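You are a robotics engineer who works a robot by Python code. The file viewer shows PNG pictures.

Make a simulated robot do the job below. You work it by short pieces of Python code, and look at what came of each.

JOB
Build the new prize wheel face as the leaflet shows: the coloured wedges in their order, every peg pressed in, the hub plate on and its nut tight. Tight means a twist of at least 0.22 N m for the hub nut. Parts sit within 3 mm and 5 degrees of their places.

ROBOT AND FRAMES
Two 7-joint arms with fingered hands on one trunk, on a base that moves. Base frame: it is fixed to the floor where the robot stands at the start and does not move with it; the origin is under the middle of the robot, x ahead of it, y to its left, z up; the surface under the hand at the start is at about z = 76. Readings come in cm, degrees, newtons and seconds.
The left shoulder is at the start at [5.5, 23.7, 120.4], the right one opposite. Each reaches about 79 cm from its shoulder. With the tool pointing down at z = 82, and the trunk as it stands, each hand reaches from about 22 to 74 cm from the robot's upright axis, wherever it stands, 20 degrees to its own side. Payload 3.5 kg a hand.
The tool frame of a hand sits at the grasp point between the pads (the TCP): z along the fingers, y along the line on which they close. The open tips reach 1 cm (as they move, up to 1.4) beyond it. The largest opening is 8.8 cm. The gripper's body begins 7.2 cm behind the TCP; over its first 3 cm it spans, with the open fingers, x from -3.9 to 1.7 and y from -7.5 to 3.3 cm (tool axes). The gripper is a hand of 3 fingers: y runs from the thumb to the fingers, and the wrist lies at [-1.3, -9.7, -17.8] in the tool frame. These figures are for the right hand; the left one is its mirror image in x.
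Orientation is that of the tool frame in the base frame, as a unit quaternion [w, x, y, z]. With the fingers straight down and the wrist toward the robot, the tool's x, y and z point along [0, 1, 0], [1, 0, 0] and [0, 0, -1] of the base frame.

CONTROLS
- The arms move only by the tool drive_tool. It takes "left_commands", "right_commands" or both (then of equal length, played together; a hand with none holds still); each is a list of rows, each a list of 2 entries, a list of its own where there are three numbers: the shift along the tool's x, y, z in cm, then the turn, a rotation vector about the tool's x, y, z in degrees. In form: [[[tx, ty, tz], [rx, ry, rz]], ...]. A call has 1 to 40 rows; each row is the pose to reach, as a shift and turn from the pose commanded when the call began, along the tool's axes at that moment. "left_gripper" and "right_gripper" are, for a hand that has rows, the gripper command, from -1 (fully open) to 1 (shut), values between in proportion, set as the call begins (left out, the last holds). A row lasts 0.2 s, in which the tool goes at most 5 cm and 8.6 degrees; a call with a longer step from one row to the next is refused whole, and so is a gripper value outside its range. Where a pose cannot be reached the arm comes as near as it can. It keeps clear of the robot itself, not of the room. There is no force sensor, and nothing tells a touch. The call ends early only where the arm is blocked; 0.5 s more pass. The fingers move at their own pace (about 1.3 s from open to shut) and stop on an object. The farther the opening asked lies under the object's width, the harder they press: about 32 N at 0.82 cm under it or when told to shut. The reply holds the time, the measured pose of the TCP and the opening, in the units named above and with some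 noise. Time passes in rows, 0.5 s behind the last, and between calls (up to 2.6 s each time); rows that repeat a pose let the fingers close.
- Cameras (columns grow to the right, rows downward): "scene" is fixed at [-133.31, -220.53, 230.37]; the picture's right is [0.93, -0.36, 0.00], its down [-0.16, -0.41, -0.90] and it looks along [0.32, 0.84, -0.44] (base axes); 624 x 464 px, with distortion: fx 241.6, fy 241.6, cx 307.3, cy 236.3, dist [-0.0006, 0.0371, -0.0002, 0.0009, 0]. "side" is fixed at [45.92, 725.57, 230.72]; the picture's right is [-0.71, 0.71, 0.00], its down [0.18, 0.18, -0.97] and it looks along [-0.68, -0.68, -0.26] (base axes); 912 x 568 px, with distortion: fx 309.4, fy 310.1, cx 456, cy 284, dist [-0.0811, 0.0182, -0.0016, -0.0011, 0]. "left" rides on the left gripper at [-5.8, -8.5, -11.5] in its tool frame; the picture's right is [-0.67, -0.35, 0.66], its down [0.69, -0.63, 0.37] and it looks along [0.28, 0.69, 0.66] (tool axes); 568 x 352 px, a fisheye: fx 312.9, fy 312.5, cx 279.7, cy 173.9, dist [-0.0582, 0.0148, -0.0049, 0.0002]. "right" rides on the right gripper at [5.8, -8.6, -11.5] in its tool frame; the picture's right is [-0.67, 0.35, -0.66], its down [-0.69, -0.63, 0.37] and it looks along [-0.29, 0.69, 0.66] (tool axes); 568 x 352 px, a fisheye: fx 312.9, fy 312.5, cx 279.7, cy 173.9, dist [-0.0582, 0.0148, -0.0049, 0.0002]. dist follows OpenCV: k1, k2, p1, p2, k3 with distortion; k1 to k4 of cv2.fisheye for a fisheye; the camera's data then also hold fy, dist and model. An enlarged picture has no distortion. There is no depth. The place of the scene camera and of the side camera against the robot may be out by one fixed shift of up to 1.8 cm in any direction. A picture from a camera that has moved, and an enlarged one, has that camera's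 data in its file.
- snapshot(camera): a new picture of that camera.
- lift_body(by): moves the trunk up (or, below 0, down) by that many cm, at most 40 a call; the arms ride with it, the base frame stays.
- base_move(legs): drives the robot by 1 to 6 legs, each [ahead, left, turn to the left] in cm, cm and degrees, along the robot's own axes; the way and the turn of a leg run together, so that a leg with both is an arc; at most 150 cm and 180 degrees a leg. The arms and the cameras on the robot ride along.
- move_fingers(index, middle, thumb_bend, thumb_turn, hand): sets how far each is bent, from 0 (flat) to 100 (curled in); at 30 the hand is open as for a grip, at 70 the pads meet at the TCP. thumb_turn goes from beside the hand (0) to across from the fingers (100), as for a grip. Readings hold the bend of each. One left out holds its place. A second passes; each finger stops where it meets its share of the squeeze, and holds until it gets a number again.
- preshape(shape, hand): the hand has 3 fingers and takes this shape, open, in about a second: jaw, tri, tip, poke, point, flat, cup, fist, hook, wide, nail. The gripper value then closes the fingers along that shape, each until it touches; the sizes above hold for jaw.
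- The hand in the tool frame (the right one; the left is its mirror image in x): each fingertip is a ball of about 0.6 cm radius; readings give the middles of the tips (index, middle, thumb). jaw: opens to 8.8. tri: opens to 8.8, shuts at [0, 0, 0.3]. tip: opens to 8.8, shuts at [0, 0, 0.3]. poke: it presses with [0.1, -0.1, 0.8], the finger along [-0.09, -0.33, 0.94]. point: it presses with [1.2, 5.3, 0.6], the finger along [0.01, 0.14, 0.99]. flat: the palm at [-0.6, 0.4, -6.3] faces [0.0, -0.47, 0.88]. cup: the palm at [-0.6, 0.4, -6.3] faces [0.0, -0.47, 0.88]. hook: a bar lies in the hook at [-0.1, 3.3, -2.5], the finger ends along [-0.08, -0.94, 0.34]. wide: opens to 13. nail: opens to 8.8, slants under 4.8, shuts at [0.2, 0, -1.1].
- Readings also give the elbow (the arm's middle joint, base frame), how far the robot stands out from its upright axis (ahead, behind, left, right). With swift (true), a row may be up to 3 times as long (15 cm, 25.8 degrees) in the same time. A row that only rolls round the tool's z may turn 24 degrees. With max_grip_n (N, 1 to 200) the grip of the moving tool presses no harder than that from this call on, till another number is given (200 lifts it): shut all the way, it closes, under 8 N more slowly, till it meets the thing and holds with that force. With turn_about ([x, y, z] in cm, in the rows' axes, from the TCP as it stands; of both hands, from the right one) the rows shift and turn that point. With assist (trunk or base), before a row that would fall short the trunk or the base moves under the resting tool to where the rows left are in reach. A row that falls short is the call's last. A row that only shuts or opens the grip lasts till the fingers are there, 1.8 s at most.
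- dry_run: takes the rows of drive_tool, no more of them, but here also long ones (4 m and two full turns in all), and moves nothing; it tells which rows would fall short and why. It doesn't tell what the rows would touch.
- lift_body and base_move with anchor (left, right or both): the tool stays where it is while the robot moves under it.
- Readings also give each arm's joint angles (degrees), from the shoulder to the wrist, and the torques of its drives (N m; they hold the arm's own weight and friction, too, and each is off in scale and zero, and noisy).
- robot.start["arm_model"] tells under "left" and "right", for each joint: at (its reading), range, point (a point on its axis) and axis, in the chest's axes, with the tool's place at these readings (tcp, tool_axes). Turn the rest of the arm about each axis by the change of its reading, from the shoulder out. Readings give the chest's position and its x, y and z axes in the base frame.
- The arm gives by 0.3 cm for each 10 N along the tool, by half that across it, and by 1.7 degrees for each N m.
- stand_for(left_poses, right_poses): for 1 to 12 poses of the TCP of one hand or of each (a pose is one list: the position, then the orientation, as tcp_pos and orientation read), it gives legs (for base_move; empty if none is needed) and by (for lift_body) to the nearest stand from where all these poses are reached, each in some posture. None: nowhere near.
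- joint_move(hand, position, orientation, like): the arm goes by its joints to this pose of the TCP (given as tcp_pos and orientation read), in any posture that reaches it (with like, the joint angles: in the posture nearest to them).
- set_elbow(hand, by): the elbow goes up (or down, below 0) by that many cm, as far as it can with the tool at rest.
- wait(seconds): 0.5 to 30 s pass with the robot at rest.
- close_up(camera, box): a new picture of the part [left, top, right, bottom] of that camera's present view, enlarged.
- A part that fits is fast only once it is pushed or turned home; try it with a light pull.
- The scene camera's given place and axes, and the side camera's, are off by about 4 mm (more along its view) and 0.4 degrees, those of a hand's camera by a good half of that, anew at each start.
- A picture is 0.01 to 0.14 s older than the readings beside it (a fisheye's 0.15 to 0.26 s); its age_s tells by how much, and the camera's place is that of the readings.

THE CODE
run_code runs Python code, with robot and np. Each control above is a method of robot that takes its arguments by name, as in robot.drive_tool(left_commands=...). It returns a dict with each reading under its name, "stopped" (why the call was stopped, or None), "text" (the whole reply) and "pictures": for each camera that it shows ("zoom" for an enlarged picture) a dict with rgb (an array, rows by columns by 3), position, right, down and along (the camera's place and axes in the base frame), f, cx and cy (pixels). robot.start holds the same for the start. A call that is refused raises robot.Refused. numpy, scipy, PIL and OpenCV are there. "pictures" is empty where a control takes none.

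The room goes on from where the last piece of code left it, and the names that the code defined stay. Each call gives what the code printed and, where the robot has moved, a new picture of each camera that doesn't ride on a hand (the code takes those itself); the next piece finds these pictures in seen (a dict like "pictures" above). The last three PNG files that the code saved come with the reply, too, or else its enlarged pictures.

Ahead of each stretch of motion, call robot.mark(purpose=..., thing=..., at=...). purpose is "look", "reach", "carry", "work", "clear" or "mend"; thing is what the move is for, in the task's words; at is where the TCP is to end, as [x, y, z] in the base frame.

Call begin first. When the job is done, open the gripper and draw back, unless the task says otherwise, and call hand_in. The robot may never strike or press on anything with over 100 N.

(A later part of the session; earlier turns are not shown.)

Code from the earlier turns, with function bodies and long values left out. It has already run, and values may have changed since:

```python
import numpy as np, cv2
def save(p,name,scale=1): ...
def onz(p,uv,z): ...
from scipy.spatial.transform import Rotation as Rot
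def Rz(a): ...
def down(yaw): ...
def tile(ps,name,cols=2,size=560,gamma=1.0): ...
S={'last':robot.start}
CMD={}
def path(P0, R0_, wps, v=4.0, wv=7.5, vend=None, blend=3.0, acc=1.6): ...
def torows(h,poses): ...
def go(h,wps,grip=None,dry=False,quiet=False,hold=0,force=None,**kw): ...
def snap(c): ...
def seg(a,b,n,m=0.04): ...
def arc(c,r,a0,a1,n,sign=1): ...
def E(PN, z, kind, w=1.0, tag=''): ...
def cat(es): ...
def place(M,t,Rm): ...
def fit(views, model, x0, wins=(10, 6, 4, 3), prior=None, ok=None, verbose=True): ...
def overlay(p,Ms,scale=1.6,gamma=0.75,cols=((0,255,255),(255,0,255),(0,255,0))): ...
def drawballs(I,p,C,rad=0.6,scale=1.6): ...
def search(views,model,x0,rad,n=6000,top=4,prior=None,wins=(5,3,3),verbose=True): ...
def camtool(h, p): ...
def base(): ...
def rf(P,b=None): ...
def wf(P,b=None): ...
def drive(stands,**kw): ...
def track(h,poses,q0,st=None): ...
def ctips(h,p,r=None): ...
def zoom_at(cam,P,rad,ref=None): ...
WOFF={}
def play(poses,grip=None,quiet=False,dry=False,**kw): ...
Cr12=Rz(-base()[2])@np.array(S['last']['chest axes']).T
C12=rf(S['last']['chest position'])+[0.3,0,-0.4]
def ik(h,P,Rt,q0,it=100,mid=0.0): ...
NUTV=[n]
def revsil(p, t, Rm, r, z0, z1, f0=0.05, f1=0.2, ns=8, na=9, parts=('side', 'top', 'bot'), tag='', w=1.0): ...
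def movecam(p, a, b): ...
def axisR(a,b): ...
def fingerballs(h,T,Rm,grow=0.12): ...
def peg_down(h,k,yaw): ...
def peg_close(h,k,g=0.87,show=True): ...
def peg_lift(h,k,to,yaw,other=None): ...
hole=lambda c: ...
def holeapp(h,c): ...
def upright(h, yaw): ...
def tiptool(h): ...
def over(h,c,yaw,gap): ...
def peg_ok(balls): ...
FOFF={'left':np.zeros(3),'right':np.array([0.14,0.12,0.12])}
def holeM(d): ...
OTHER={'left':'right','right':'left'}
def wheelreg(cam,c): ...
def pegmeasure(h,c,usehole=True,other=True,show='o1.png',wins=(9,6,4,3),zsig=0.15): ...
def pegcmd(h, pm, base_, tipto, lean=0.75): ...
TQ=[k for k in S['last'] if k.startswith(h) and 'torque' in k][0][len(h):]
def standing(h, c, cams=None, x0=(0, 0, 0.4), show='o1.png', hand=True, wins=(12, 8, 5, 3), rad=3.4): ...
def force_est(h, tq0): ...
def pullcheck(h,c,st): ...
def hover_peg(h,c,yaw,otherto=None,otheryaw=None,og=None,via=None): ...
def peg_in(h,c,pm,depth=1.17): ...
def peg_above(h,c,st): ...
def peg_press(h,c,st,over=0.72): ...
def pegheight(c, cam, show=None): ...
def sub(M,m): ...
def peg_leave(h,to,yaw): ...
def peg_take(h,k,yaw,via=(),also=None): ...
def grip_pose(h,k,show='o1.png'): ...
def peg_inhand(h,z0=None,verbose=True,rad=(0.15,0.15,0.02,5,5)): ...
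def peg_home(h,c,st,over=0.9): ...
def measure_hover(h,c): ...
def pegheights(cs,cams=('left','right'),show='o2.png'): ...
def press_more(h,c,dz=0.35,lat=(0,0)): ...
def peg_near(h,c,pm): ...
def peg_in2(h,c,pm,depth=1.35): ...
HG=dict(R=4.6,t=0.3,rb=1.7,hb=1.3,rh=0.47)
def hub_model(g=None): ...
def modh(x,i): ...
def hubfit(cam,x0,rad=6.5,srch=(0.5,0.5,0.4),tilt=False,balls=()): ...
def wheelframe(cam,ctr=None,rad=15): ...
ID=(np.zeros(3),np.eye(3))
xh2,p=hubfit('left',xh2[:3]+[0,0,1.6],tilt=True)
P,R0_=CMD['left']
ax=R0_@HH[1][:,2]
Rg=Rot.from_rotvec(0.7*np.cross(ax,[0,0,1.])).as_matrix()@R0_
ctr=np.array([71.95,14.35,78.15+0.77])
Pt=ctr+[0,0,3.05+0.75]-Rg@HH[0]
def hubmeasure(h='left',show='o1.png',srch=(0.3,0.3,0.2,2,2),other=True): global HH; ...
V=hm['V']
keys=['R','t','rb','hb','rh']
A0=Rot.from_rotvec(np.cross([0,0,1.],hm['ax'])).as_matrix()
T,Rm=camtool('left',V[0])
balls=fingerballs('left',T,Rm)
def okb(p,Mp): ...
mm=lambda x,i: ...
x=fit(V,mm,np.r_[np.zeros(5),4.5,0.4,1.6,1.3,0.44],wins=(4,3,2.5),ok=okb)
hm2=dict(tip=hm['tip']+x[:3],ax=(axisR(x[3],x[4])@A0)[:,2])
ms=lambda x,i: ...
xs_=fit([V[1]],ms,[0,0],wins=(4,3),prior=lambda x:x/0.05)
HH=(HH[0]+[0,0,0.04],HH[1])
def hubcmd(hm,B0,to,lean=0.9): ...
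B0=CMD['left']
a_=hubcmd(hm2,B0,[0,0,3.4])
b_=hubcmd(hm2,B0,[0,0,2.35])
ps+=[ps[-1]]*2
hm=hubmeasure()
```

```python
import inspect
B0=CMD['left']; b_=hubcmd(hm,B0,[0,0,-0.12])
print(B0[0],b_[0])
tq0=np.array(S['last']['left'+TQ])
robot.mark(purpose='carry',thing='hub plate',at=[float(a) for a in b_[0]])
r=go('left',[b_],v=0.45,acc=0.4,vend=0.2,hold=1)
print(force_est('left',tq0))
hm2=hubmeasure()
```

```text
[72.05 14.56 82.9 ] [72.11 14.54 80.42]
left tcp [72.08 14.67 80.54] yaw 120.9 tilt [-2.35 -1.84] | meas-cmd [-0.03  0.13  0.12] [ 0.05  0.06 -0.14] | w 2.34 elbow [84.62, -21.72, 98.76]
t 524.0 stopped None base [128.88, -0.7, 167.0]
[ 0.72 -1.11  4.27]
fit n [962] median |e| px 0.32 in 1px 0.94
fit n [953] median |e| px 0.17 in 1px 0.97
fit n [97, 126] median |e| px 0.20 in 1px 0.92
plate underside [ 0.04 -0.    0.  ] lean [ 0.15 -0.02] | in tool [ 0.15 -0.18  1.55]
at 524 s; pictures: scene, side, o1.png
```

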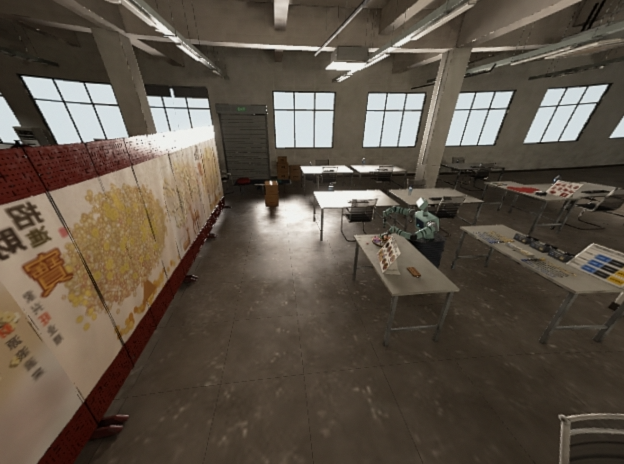

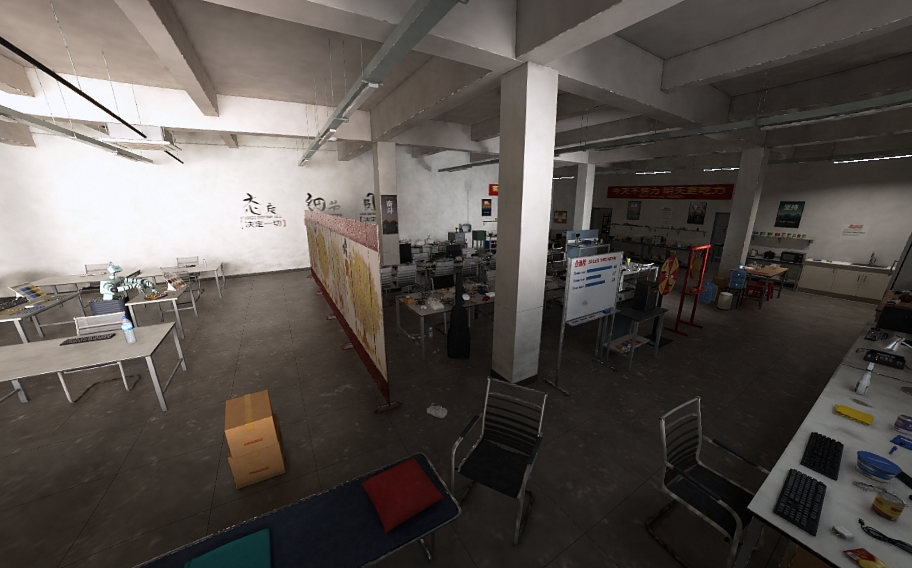

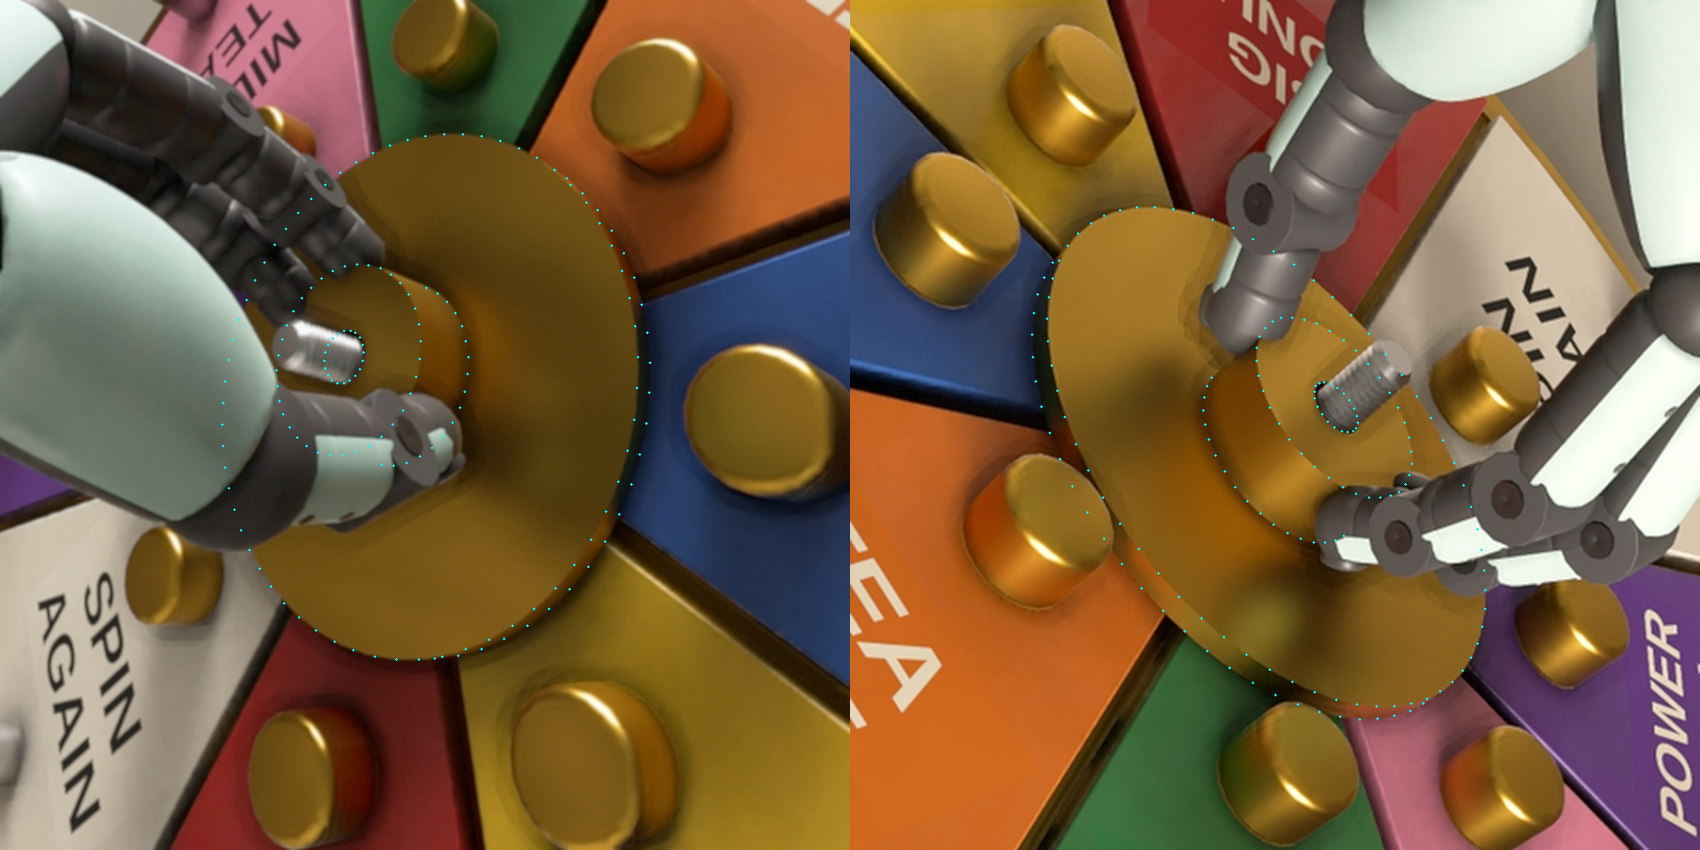

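```python
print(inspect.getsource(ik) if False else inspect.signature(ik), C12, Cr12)
print(S['last']['left_joint angles'],S['last']['right_joint angles'])
def yawrange(h,Pr,dz=0,verbose=False):
    sg=-1 if h=='left' else 1
    C=C12+[0,0,dz]; best=None
    for q0 in [[75,50,-60,90,80,-80,80],[55,90,-55,100,110,-50,0],S['last'][h+'_joint angles']]:
        q,e=ik(h,Cr12.T@(Pr-C),Cr12.T@down(sg*45),q0,it=60)
        if best is None or e<best[1]: best=(q,e)
    if best[1]>0.2: return None
    out=[]
    for d in(-1,1):
        q=best[0].copy(); y=45
        while abs(y-45)<200:
            q2,e=ik(h,Cr12.T@(Pr-C),Cr12.T@down(sg*(y+d*10)),q,it=25)
            if e>0.2 or np.abs(q2-q).max()>40: break
            q=q2;y+=d*10
            if verbose: print(y,q.round(0))
        out.append(y)
    return out
import time;t=time.time()
for h,sg in(('right',-1),):
    for x in(48,53,58):
        print(h,x,[(y,yawrange(h,np.array([x,sg*y,83.]))) for y in(-10,0,10,20,30)])
print(time.time()-t)
```

```text
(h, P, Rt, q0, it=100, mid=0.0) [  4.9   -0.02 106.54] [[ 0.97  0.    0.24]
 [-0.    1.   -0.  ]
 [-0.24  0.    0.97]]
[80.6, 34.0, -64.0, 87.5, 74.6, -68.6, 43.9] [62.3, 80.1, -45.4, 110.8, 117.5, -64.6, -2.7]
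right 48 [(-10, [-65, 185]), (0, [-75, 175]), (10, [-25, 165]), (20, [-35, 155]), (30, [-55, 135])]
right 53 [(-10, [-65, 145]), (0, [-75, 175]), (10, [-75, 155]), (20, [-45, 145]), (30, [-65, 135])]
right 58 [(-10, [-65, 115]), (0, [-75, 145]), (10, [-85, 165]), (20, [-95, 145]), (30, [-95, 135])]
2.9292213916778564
at 524 s; pictures: none, as the robot has not moved
```

```python
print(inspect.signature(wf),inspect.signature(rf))
b=base(); Pobs=wf(np.array([52,19,88.])); print(Pobs)
P0,R0=CMD['left']
wps=[(P0+[0,0,5.0],R0),(Pobs,down(b[2]-62))]
ps=[(P0,R0)]*2+path(P0,R0,wps,v=4.0,blend=2.0)
play({'left':ps},dry=True)
print([np.round(p[0],1).tolist() for p in ps])
```

```text
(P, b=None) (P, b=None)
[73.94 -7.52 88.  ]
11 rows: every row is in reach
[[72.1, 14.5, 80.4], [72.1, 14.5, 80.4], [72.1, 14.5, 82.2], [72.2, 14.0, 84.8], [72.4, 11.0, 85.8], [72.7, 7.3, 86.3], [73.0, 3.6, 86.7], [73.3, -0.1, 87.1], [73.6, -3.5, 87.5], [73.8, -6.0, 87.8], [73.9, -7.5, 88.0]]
at 524 s; pictures: scene, side
```

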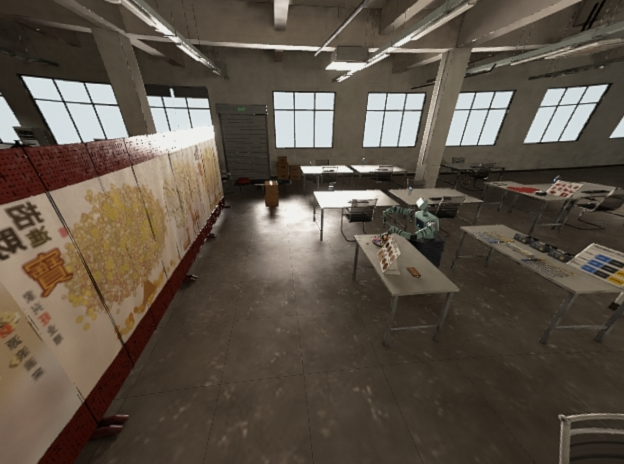

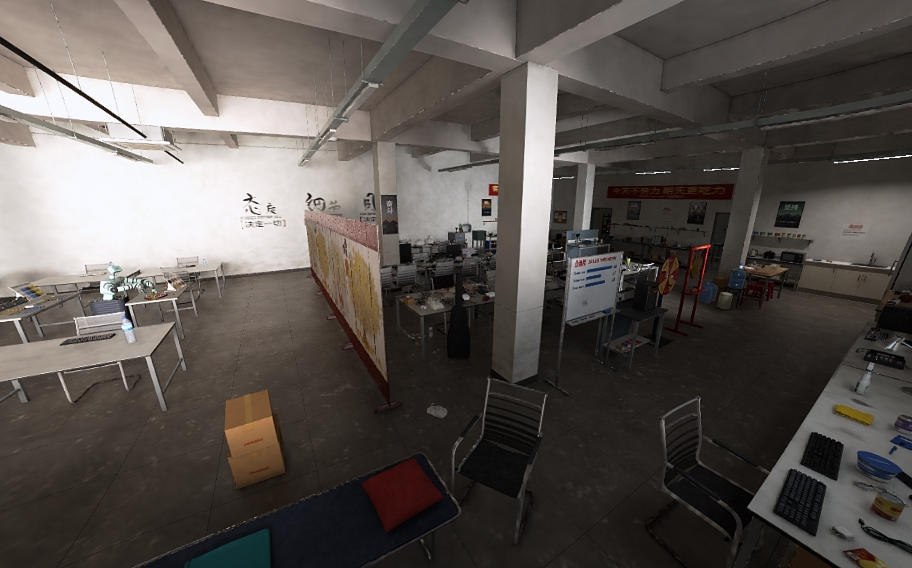

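```python
robot.mark(purpose='clear',thing='hub plate',at=[float(a) for a in Pobs])
play({'left':[(P0,R0)]},grip={'left':-0.05},quiet=True)
print(S['last']['left_gripper_opening'] if 'left_gripper_opening' in S['last'] else [k for k in S['last'] if 'left' in k])
play({'left':path(P0,R0,wps,v=4.0,blend=2.0)})
robot.mark(purpose='reach',thing='hub nut',at=[47.3,19.0,77.0])
drive([(123,81,-149),(70,83.5,-104)])
pl=snap('left'); pr=snap('right')
tile([pl['rgb'],pr['rgb']],'o1.png',size=900)
print(S['last']['left_joint angles'],S['last']['right_joint angles'],CMD['left'][0],CMD['right'][0])
```

```text
['left_tcp_pos', 'left_orientation', 'left_grip_width', 'left_shape', 'left_bend', 'left_fingertips', 'left_joint angles', 'left_joint torques', 'left_elbow', "left joints allow a turn about the tool's z of", 'trunk travel left (down, up)']
left tcp [73.95 -7.52 87.93] yaw 105.1 tilt [-0.13  0.1 ] | meas-cmd [ 0.01 -0.   -0.07] [0.1  0.13 0.06] | w 4.54 elbow [91.17, -41.7, 104.56]
t 527.6 stopped None base [128.88, -0.7, 167.0]
legs [[-18.13, -48.54, 44.0], [18.44, -51.23, 45.0]]
at v,u [68.64 84.68] heading -105.0 stopped None t 533.3
[66.1, 74.2, -47.5, 110.4, 112.7, -66.5, 4.0] [62.4, 80.1, -45.4, 110.8, 117.5, -64.7, -2.5] [92.28 10.53 87.95] [51.93 22.32 87.92]
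at 533 s; pictures: scene, side, o1.png
```

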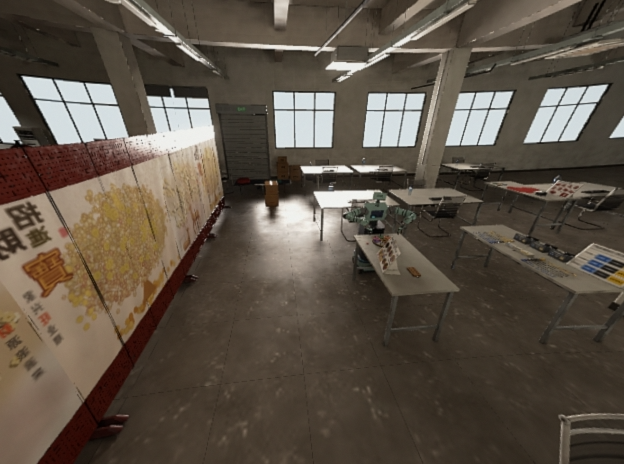

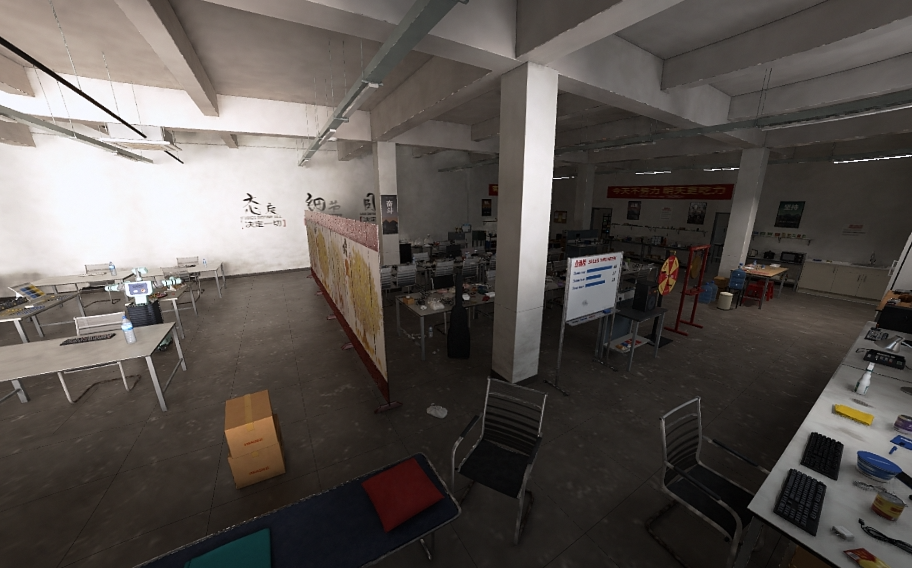

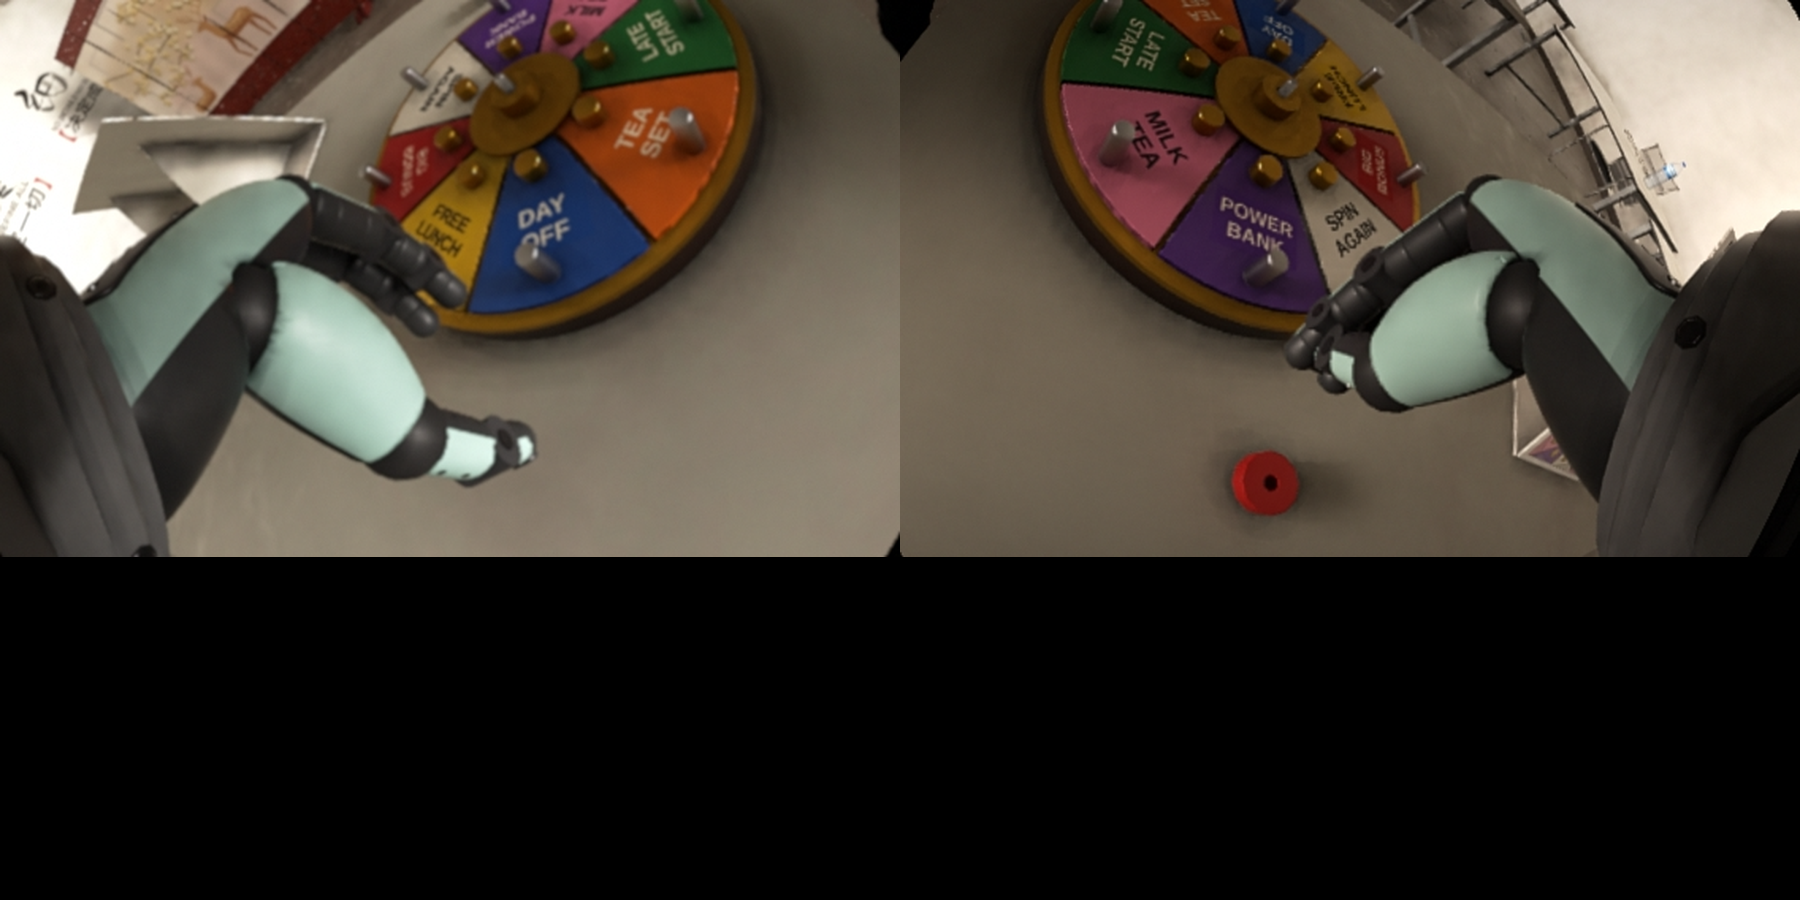

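```python
print({k:S['last'][k] for k in S['last'] if 'allow a turn' in k})
regs={c:wheelframe(c) for c in('left','right')}
for c in regs: print(c,regs[c][0],WOFF[c], np.degrees(regs[c][1][:2,2]))
N0=onz(pr,np.array([[(1270-900)*568/900,483*568/900]]),77.2)[0]; print(N0)
zn=zoom_at('right',N0-[0,0,0.5],3.2)
save(zn['rgb'],'o1.png') if False else tile([((zn['rgb']/255.)**0.7*255).astype(np.uint8),NUTV['rgb'] if isinstance(NUTV,dict) else NUTV[0]['rgb']],'o1.png',size=850)
print(zn['rgb'].shape,zn['f'])
```

```text
{}
fit n [1014] median |e| px 0.25 in 1px 0.95
fit n [1051] median |e| px 0.15 in 1px 0.95
left [71.66 14.44 78.82] [ 71.67  14.44 -13.7   78.05] [-0.1  0. ]
right [71.89 14.16 78.76] [ 71.89  14.16 -14.42  77.99] [-0.04  0.08]
[47.78 17.96 77.2 ]
(568, 568, 3) 1778.1
at 533 s; pictures: o1.png
```

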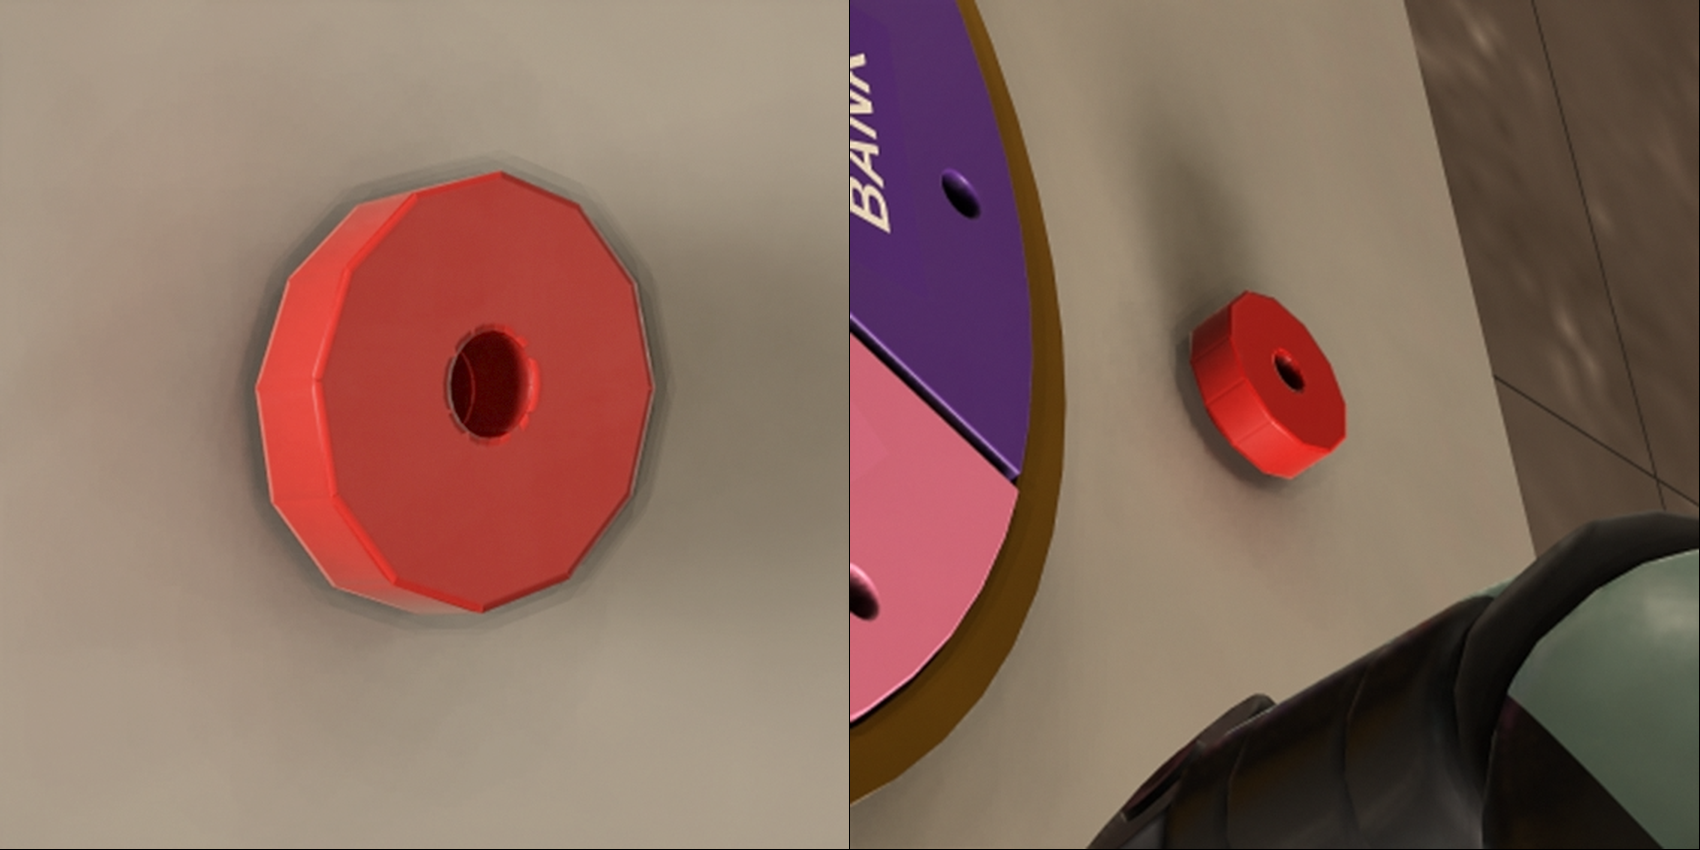

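```python
def nut_model(R=1.8,T=1.1,rh=0.42,hole=True):
    V=[R*np.array([np.cos(a),np.sin(a)]) for a in np.radians(np.arange(13)*30)]; Ms=[]
    for i in range(12):
        s=seg(V[i],V[i+1],5,0.15); Ms+=[E(s,T-0.02,'top',tag='top'),E(s,0.02,'foot',tag='foot')]
    if hole: Ms.append(E(arc([0,0],rh,0,360,16,-1),T-0.02,'top',w=0.5,tag='hole'))
    return cat(Ms)
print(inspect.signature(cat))
k=568/850
Vt=onz(zn,np.array([[500,173],[582,206],[638,284],[653,390],[631,495],[569,577],[484,611],[394,580],[333,495],[317,380],[347,270],[416,195]])*k,77.0)
c=Vt.mean(0); d=Vt-c; print(c,np.linalg.norm(d,axis=1),np.degrees(np.arctan2(d[:,1],d[:,0]))%30)
a0=np.median(np.degrees(np.arctan2(d[:,1],d[:,0]))%30)
m=lambda x,i:place(nut_model(x[3],x[4],x[5]),np.array([x[0],x[1],75.87]),Rz(x[2]))
x=fit([zn],m,[c[0],c[1],a0,1.8,1.1,0.42],wins=(12,8,5,4)); print(x.round(3)); NX=x
tile([overlay(zn,m(x,0))],'o1.png',size=850)
```

```text
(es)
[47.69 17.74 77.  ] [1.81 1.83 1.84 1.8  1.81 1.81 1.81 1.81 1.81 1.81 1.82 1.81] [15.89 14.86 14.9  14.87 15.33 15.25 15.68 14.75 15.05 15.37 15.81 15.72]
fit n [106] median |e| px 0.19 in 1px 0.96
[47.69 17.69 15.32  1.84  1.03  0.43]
at 533 s; pictures: o1.png
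```

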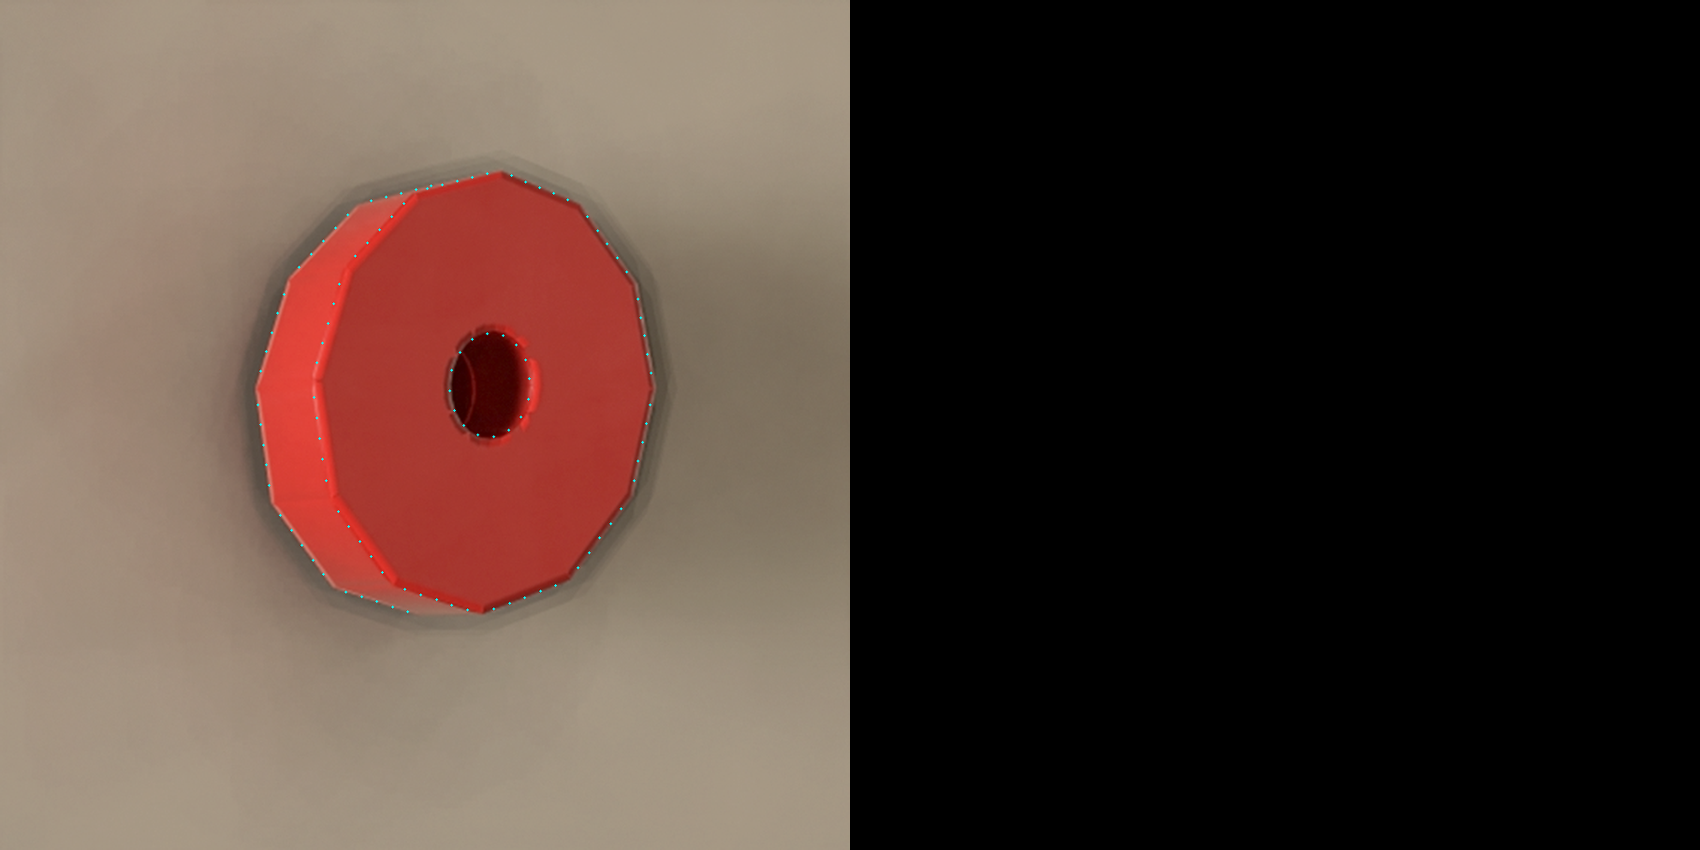

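```python
b=base(); HD=b[2]; ST=np.array([71.8,14.3,82.6]); print(rf(ST),rf(np.array([47.7,17.7,77])),HD)
def test(y0,y1,yp=45):
    ps=[(np.array([47.7,17.7,77.]),down(HD+yp)),(np.array([47.7,17.7,86.]),down(HD+yp)),((ST+[47.7,17.7,86.])/2+[0,0,2],down(HD+(yp+y0)/2)),(ST+[0,0,3],down(HD+y0)),(ST,down(HD+y0))]
    ys=np.linspace(y0,y1,11)[1:]
    ps+=[(ST,down(HD+y)) for y in ys]+[(ST-[0,0,1],down(HD+y)) for y in np.linspace(y1,y0,5)[1:]]
    r=robot.dry_run(right_commands=torows('right',ps)); print(y0,y1,r['text'][:700].replace('\n',' | ')); return r
r=test(150,-50); print([k for k in r])
r=test(130,-50); r=test(120,-30)
```

```text
[53.47 -1.5  82.6 ] [ 56.42 -25.66  77.  ] -105.0
150 -50 every row is in reach | right fingertips at the last pose, as now bent (base frame): [[71.5, 14.4, 81.6], [72.7, 13.5, 81.6], [72.2, 14.4, 81.8]]
['stopped', 'text', 'every row is in reach', 'right fingertips at the last pose, as now bent (base frame)', 'pictures']
130 -50 every row is in reach | right fingertips at the last pose, as now bent (base frame): [[71.6, 14.6, 81.6], [72.4, 13.3, 81.6], [72.3, 14.3, 81.8]]
120 -30 every row is in reach | right fingertips at the last pose, as now bent (base frame): [[71.6, 14.7, 81.6], [72.2, 13.3, 81.6], [72.3, 14.2, 81.8]]
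at 533 s; pictures: scene, side
```

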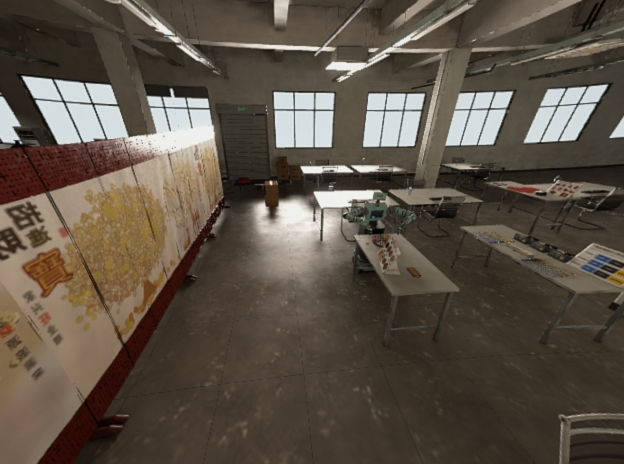

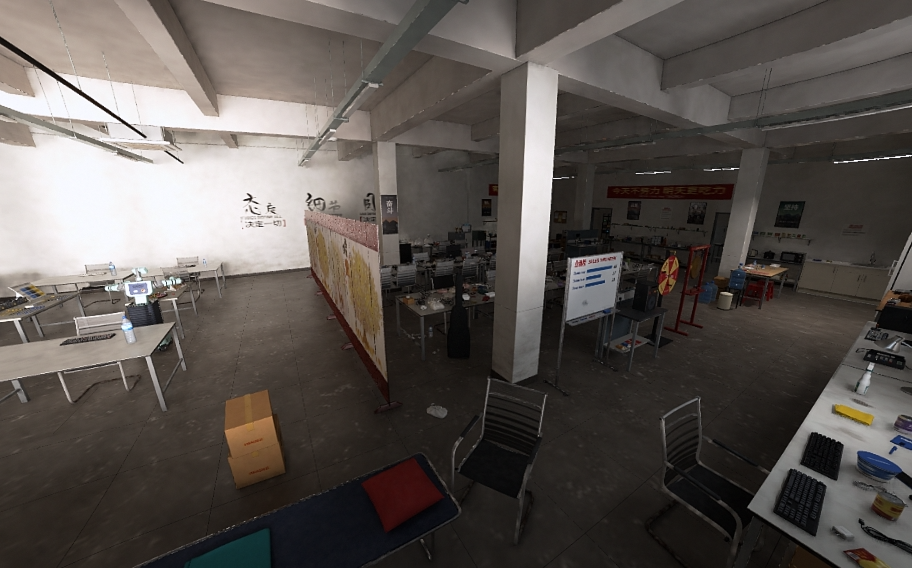

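```python
q0=S['last']['right_joint angles']
ps=path(*CMD['right'],[(np.array([47.7,17.7,77.]),down(HD+60)),(np.array([47.7,17.7,86.]),None),(ST+[0,0,3],down(HD+140)),(ST,None)])
tr=track('right',ps,q0); 
for t in tr[::4]: print(t)
print()
ys=list(range(140,-61,-20)); tr2=track('right',[(ST,down(HD+y)) for y in ys],tr[-1][0])
for y,t in zip(ys,tr2): print(y,t[0],t[1],rf(t[2]))
print(S['last']['text'])
```

```text
(array([ 61.,  79., -46., 108., 118., -64.,  -6.]), 0.0, array([ 33.,  54., 105.]))
(array([ 59.,  71., -47.,  92., 117., -64., -17.]), 0.0, array([ 34.,  52., 101.]))
(array([ 69.,  64., -48.,  90., 129., -80., -24.]), 0.0, array([ 36.,  47., 102.]))
(array([ 78.,  48., -52.,  79., 139., -97., -37.]), 0.0, array([ 42.,  40., 101.]))
(array([  88.,   30.,  -57.,   62.,  149., -116.,  -49.]), 0.0, array([ 51.,  34., 102.]))

140 [  86.   26.  -58.   58.  147. -116.  -53.] 0.0 [ 39.57 -25.73 100.  ]
120 [ 82.  33. -56.  70. 136. -98. -41.] 0.0 [ 38.41 -29.14  99.  ]
100 [ 79.  39. -56.  82. 123. -82. -25.] 0.0 [ 37.26 -32.56  99.  ]
80 [ 78.  44. -59.  93. 107. -69.  -3.] 0.0 [ 36.81 -34.75  99.  ]
60 [ 79.  47. -63. 101.  88. -64.  28.] 0.0 [ 37.07 -35.71 100.  ]
40 [ 80.  46. -66. 107.  74. -72.  62.] 0.0 [ 37.07 -35.71 101.  ]
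20 [ 82.  43. -68. 109.  70. -88.  92.] 0.0 [ 37.51 -33.52 101.  ]
0 [  85.   38.  -71.  107.   75. -106.  120.] 0.0 [ 38.93 -31.07 101.  ]
-20 [  89.   32.  -74.  102.   86. -122.  148.] 0.0 [ 40.08 -27.66 102.  ]
-40 [ 112.   28. -100.   94.  105. -107.  167.] 0.0 [ 40.72 -22.31 112.  ]
-60 [ 130.   14. -124.   83.  128.  -88.  169.] 0.0 [ 37.43 -13.88 119.  ]
time_s: 533.3
left_tcp_pos: [92.28, 10.53, 87.95]
left_orientation: [0.001, 0.784, -0.621, -0.001]
left_grip_width: 4.54
left_shape: jaw
left_bend: [49.0, 49.0, 49.0, 100.0]
left_fingertips: [[-0.44, 2.93, 0.26], [0.86, 2.88, 0.36], [-0.01, -2.93, 0.32]]
left_joint angles: [66.1, 74.2, -47.5, 110.4, 112.7, -66.5, 4.0]
left_joint torques: [11.06, 7.44, 5.9, 0.01, 0.08, 0.27, -0.14]
left_elbow: [127.18, 26.61, 104.74]
right_tcp_pos: [51.93, 22.32, 87.92]
right_orientation: [0.002, 0.92, 0.392, 0.002]
right_grip_width: 0.01
right_shape: jaw
right_bend: [72.0, 72.0, 76.0, 100.0]
right_fingertips: [[0.55, -0.18, 0.12], [-1.03, -0.05, 0.16], [-0.09, 0.27, -0.21]]
right_joint angles: [62.4, 80.1, -45.4, 110.8, 117.5, -64.7, -2.5]
right_joint torques: [9.85, 7.73, 6.07, 0.79, 0.09, 0.33, -0.13]
right_elbow: [32.59, 54.75, 105.66]
trunk travel left (down, up): [-15.3, 30.1]
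robot x, y, heading: [87.09, 65.56, -105.0]
stands out: [56.3, 26.1, 55.0, 57.0]
chest position: [86.07, 61.29, 107.14]
chest axes: [[-0.2525, -0.9368, -0.2419], [0.9654, -0.2609, 0.0025], [-0.0655, -0.2329, 0.9703]]
at 533 s; pictures: none, as the robot has not moved
```

```python
Rn=down(-29.7); NC=np.array([-0.03,0.15,0.0])
Pn=np.array([NX[0],NX[1],79.6])-Rn@NC
robot.mark(purpose='reach',thing='hub nut',at=[float(Pn[0]),float(Pn[1]),77.0])
r=go('right',[(Pn+[0,0,2.5],Rn),(Pn,Rn)],grip=-0.18,v=3.0,hold=2,force=24)
print(r['right_fingertips'],r['right_bend'])
NM=nut_model(NX[3],NX[4],NX[5])
z2=zoom_at('right',np.array([NX[0],NX[1],77.5]),5.0)
x2=search([z2],lambda x,i:place(NM,np.array([x[0],x[1],x[3]]),Rz(x[2])),[NX[0],NX[1],NX[2],75.87],(0.5,0.5,3,0.3),n=3000); print(x2)
m=lambda x,i:place(nut_model(x[4],x[5],x[6]),np.array([x[0],x[1],x[3]]),Rz(x[2]))
x3=fit([zn,z2],m,np.r_[x2,NX[3:]],wins=(12,8,5,4)); print(x3.round(3))
T,Rm=camtool('right',z2); print(T,Rm.T@(np.array([x2[0],x2[1],x2[3]])-T))
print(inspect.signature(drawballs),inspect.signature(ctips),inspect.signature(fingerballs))
tile([overlay(z2,place(NM,np.array([x2[0],x2[1],x2[3]]),Rz(x2[2]))),snap('right')['rgb']],'o1.png',size=850)
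```

```text
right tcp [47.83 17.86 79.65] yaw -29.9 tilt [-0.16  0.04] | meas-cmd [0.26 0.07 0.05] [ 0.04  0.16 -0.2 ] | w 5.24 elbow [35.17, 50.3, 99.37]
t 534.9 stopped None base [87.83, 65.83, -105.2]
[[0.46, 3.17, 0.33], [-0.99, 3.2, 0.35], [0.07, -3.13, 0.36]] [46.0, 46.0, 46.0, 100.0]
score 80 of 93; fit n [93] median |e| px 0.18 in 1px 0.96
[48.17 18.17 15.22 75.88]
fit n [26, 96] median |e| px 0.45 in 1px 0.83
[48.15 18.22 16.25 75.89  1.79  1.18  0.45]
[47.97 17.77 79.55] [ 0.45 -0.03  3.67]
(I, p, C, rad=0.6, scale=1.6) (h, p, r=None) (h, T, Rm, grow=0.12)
at 535 s; pictures: scene, side, o1.png
```

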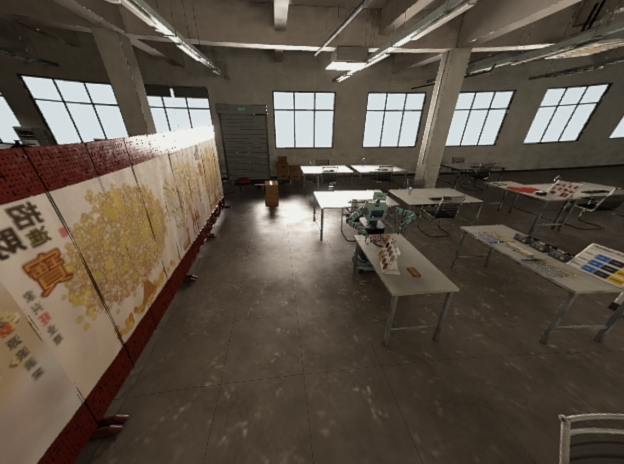

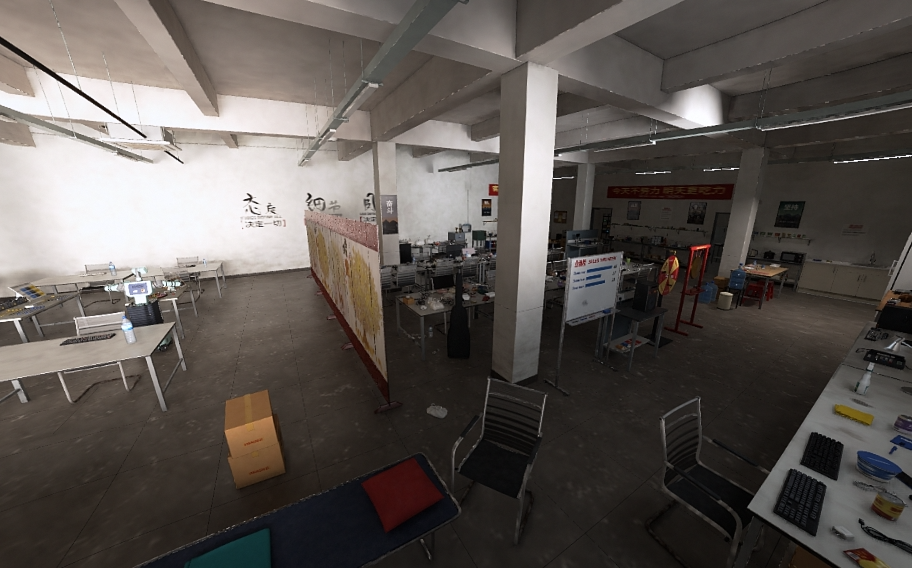

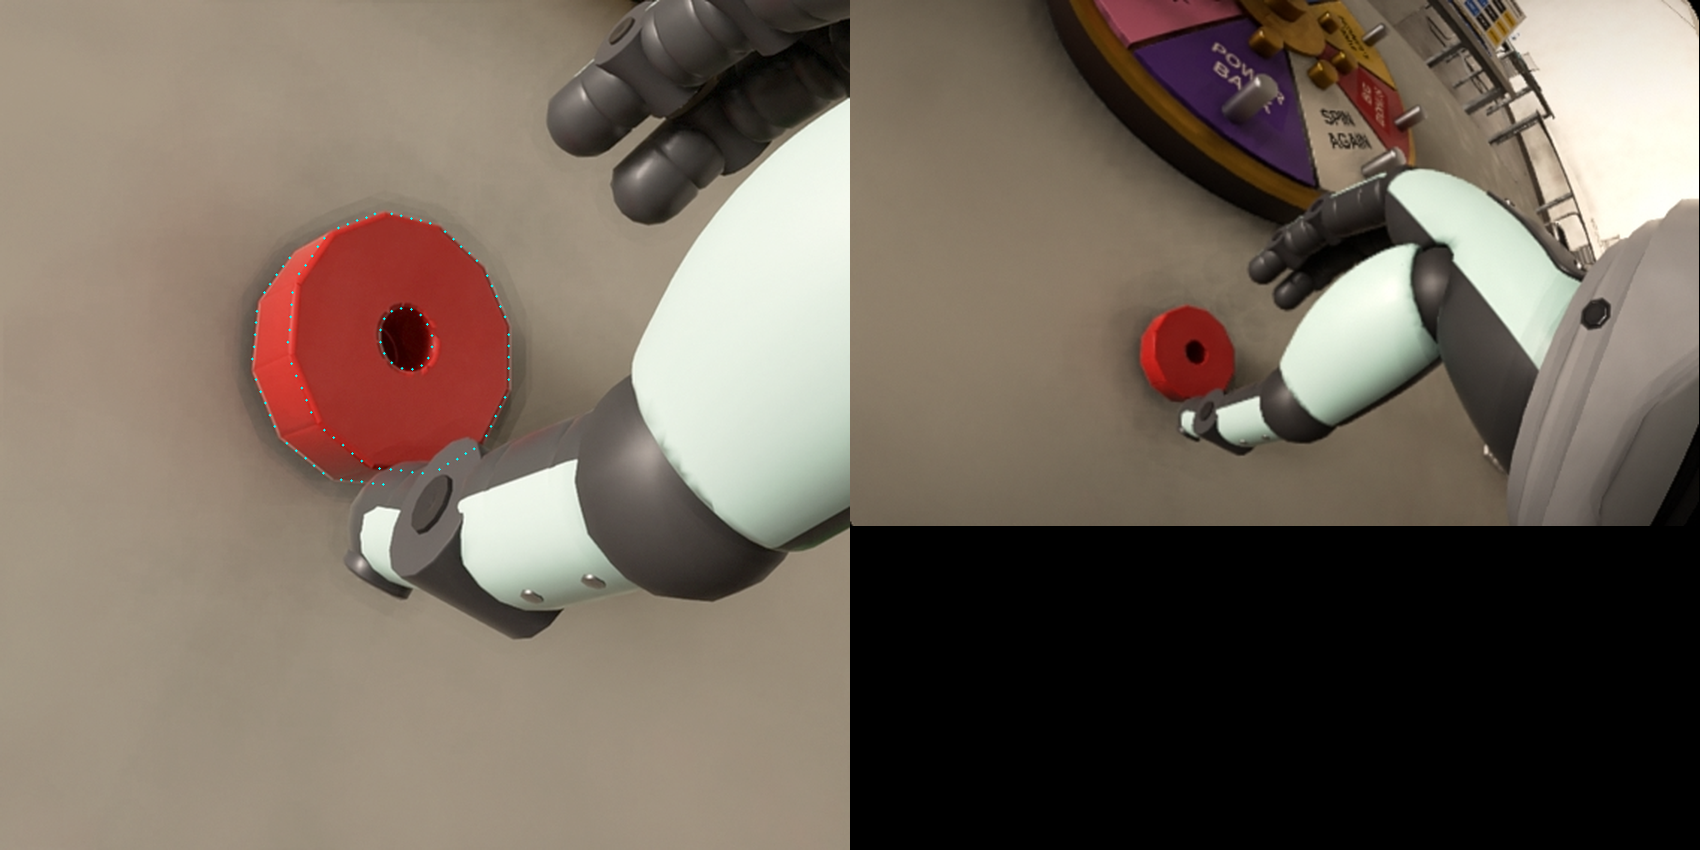

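```python
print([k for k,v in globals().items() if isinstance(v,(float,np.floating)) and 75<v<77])
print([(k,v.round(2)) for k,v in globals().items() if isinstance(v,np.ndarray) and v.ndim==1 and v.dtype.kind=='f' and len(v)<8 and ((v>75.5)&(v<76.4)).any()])
regs={c:wheelframe(c) for c in('left',)}
for c in regs: print(c,regs[c][0],WOFF[c], np.degrees(regs[c][1][:2,2]))
z2=zoom_at('right',np.array([48.17,18.17,76.4]),3.2)
m=lambda x,i:place(nut_model(x[3],x[4],x[5]),np.array([x[0],x[1],75.9]),Rz(x[2]))
x=fit([z2],m,[48.17,18.17,15.2,1.84,1.03,0.43],wins=(8,5,4)); print(x.round(3))
T,Rm=camtool('right',z2); print(T,Rm.T@(np.array([x[0],x[1],75.9])-T))
zl=zoom_at('left',np.array([48.17,18.17,76.4]),4.0)
tile([overlay(z2,m(x,0)),overlay(zl,m(x,0))],'o1.png',size=850)
```

```text
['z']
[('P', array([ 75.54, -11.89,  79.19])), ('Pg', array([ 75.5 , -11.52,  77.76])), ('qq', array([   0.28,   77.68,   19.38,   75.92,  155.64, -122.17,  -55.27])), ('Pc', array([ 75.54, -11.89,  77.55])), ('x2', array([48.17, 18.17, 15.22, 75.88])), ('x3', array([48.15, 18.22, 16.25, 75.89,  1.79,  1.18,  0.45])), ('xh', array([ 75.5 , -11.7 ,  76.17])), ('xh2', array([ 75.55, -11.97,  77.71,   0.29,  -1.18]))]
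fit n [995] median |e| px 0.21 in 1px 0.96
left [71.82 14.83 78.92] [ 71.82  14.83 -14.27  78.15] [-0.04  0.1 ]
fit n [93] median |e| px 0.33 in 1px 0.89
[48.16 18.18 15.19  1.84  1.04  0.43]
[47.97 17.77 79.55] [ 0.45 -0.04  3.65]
at 535 s; pictures: o1.png
```

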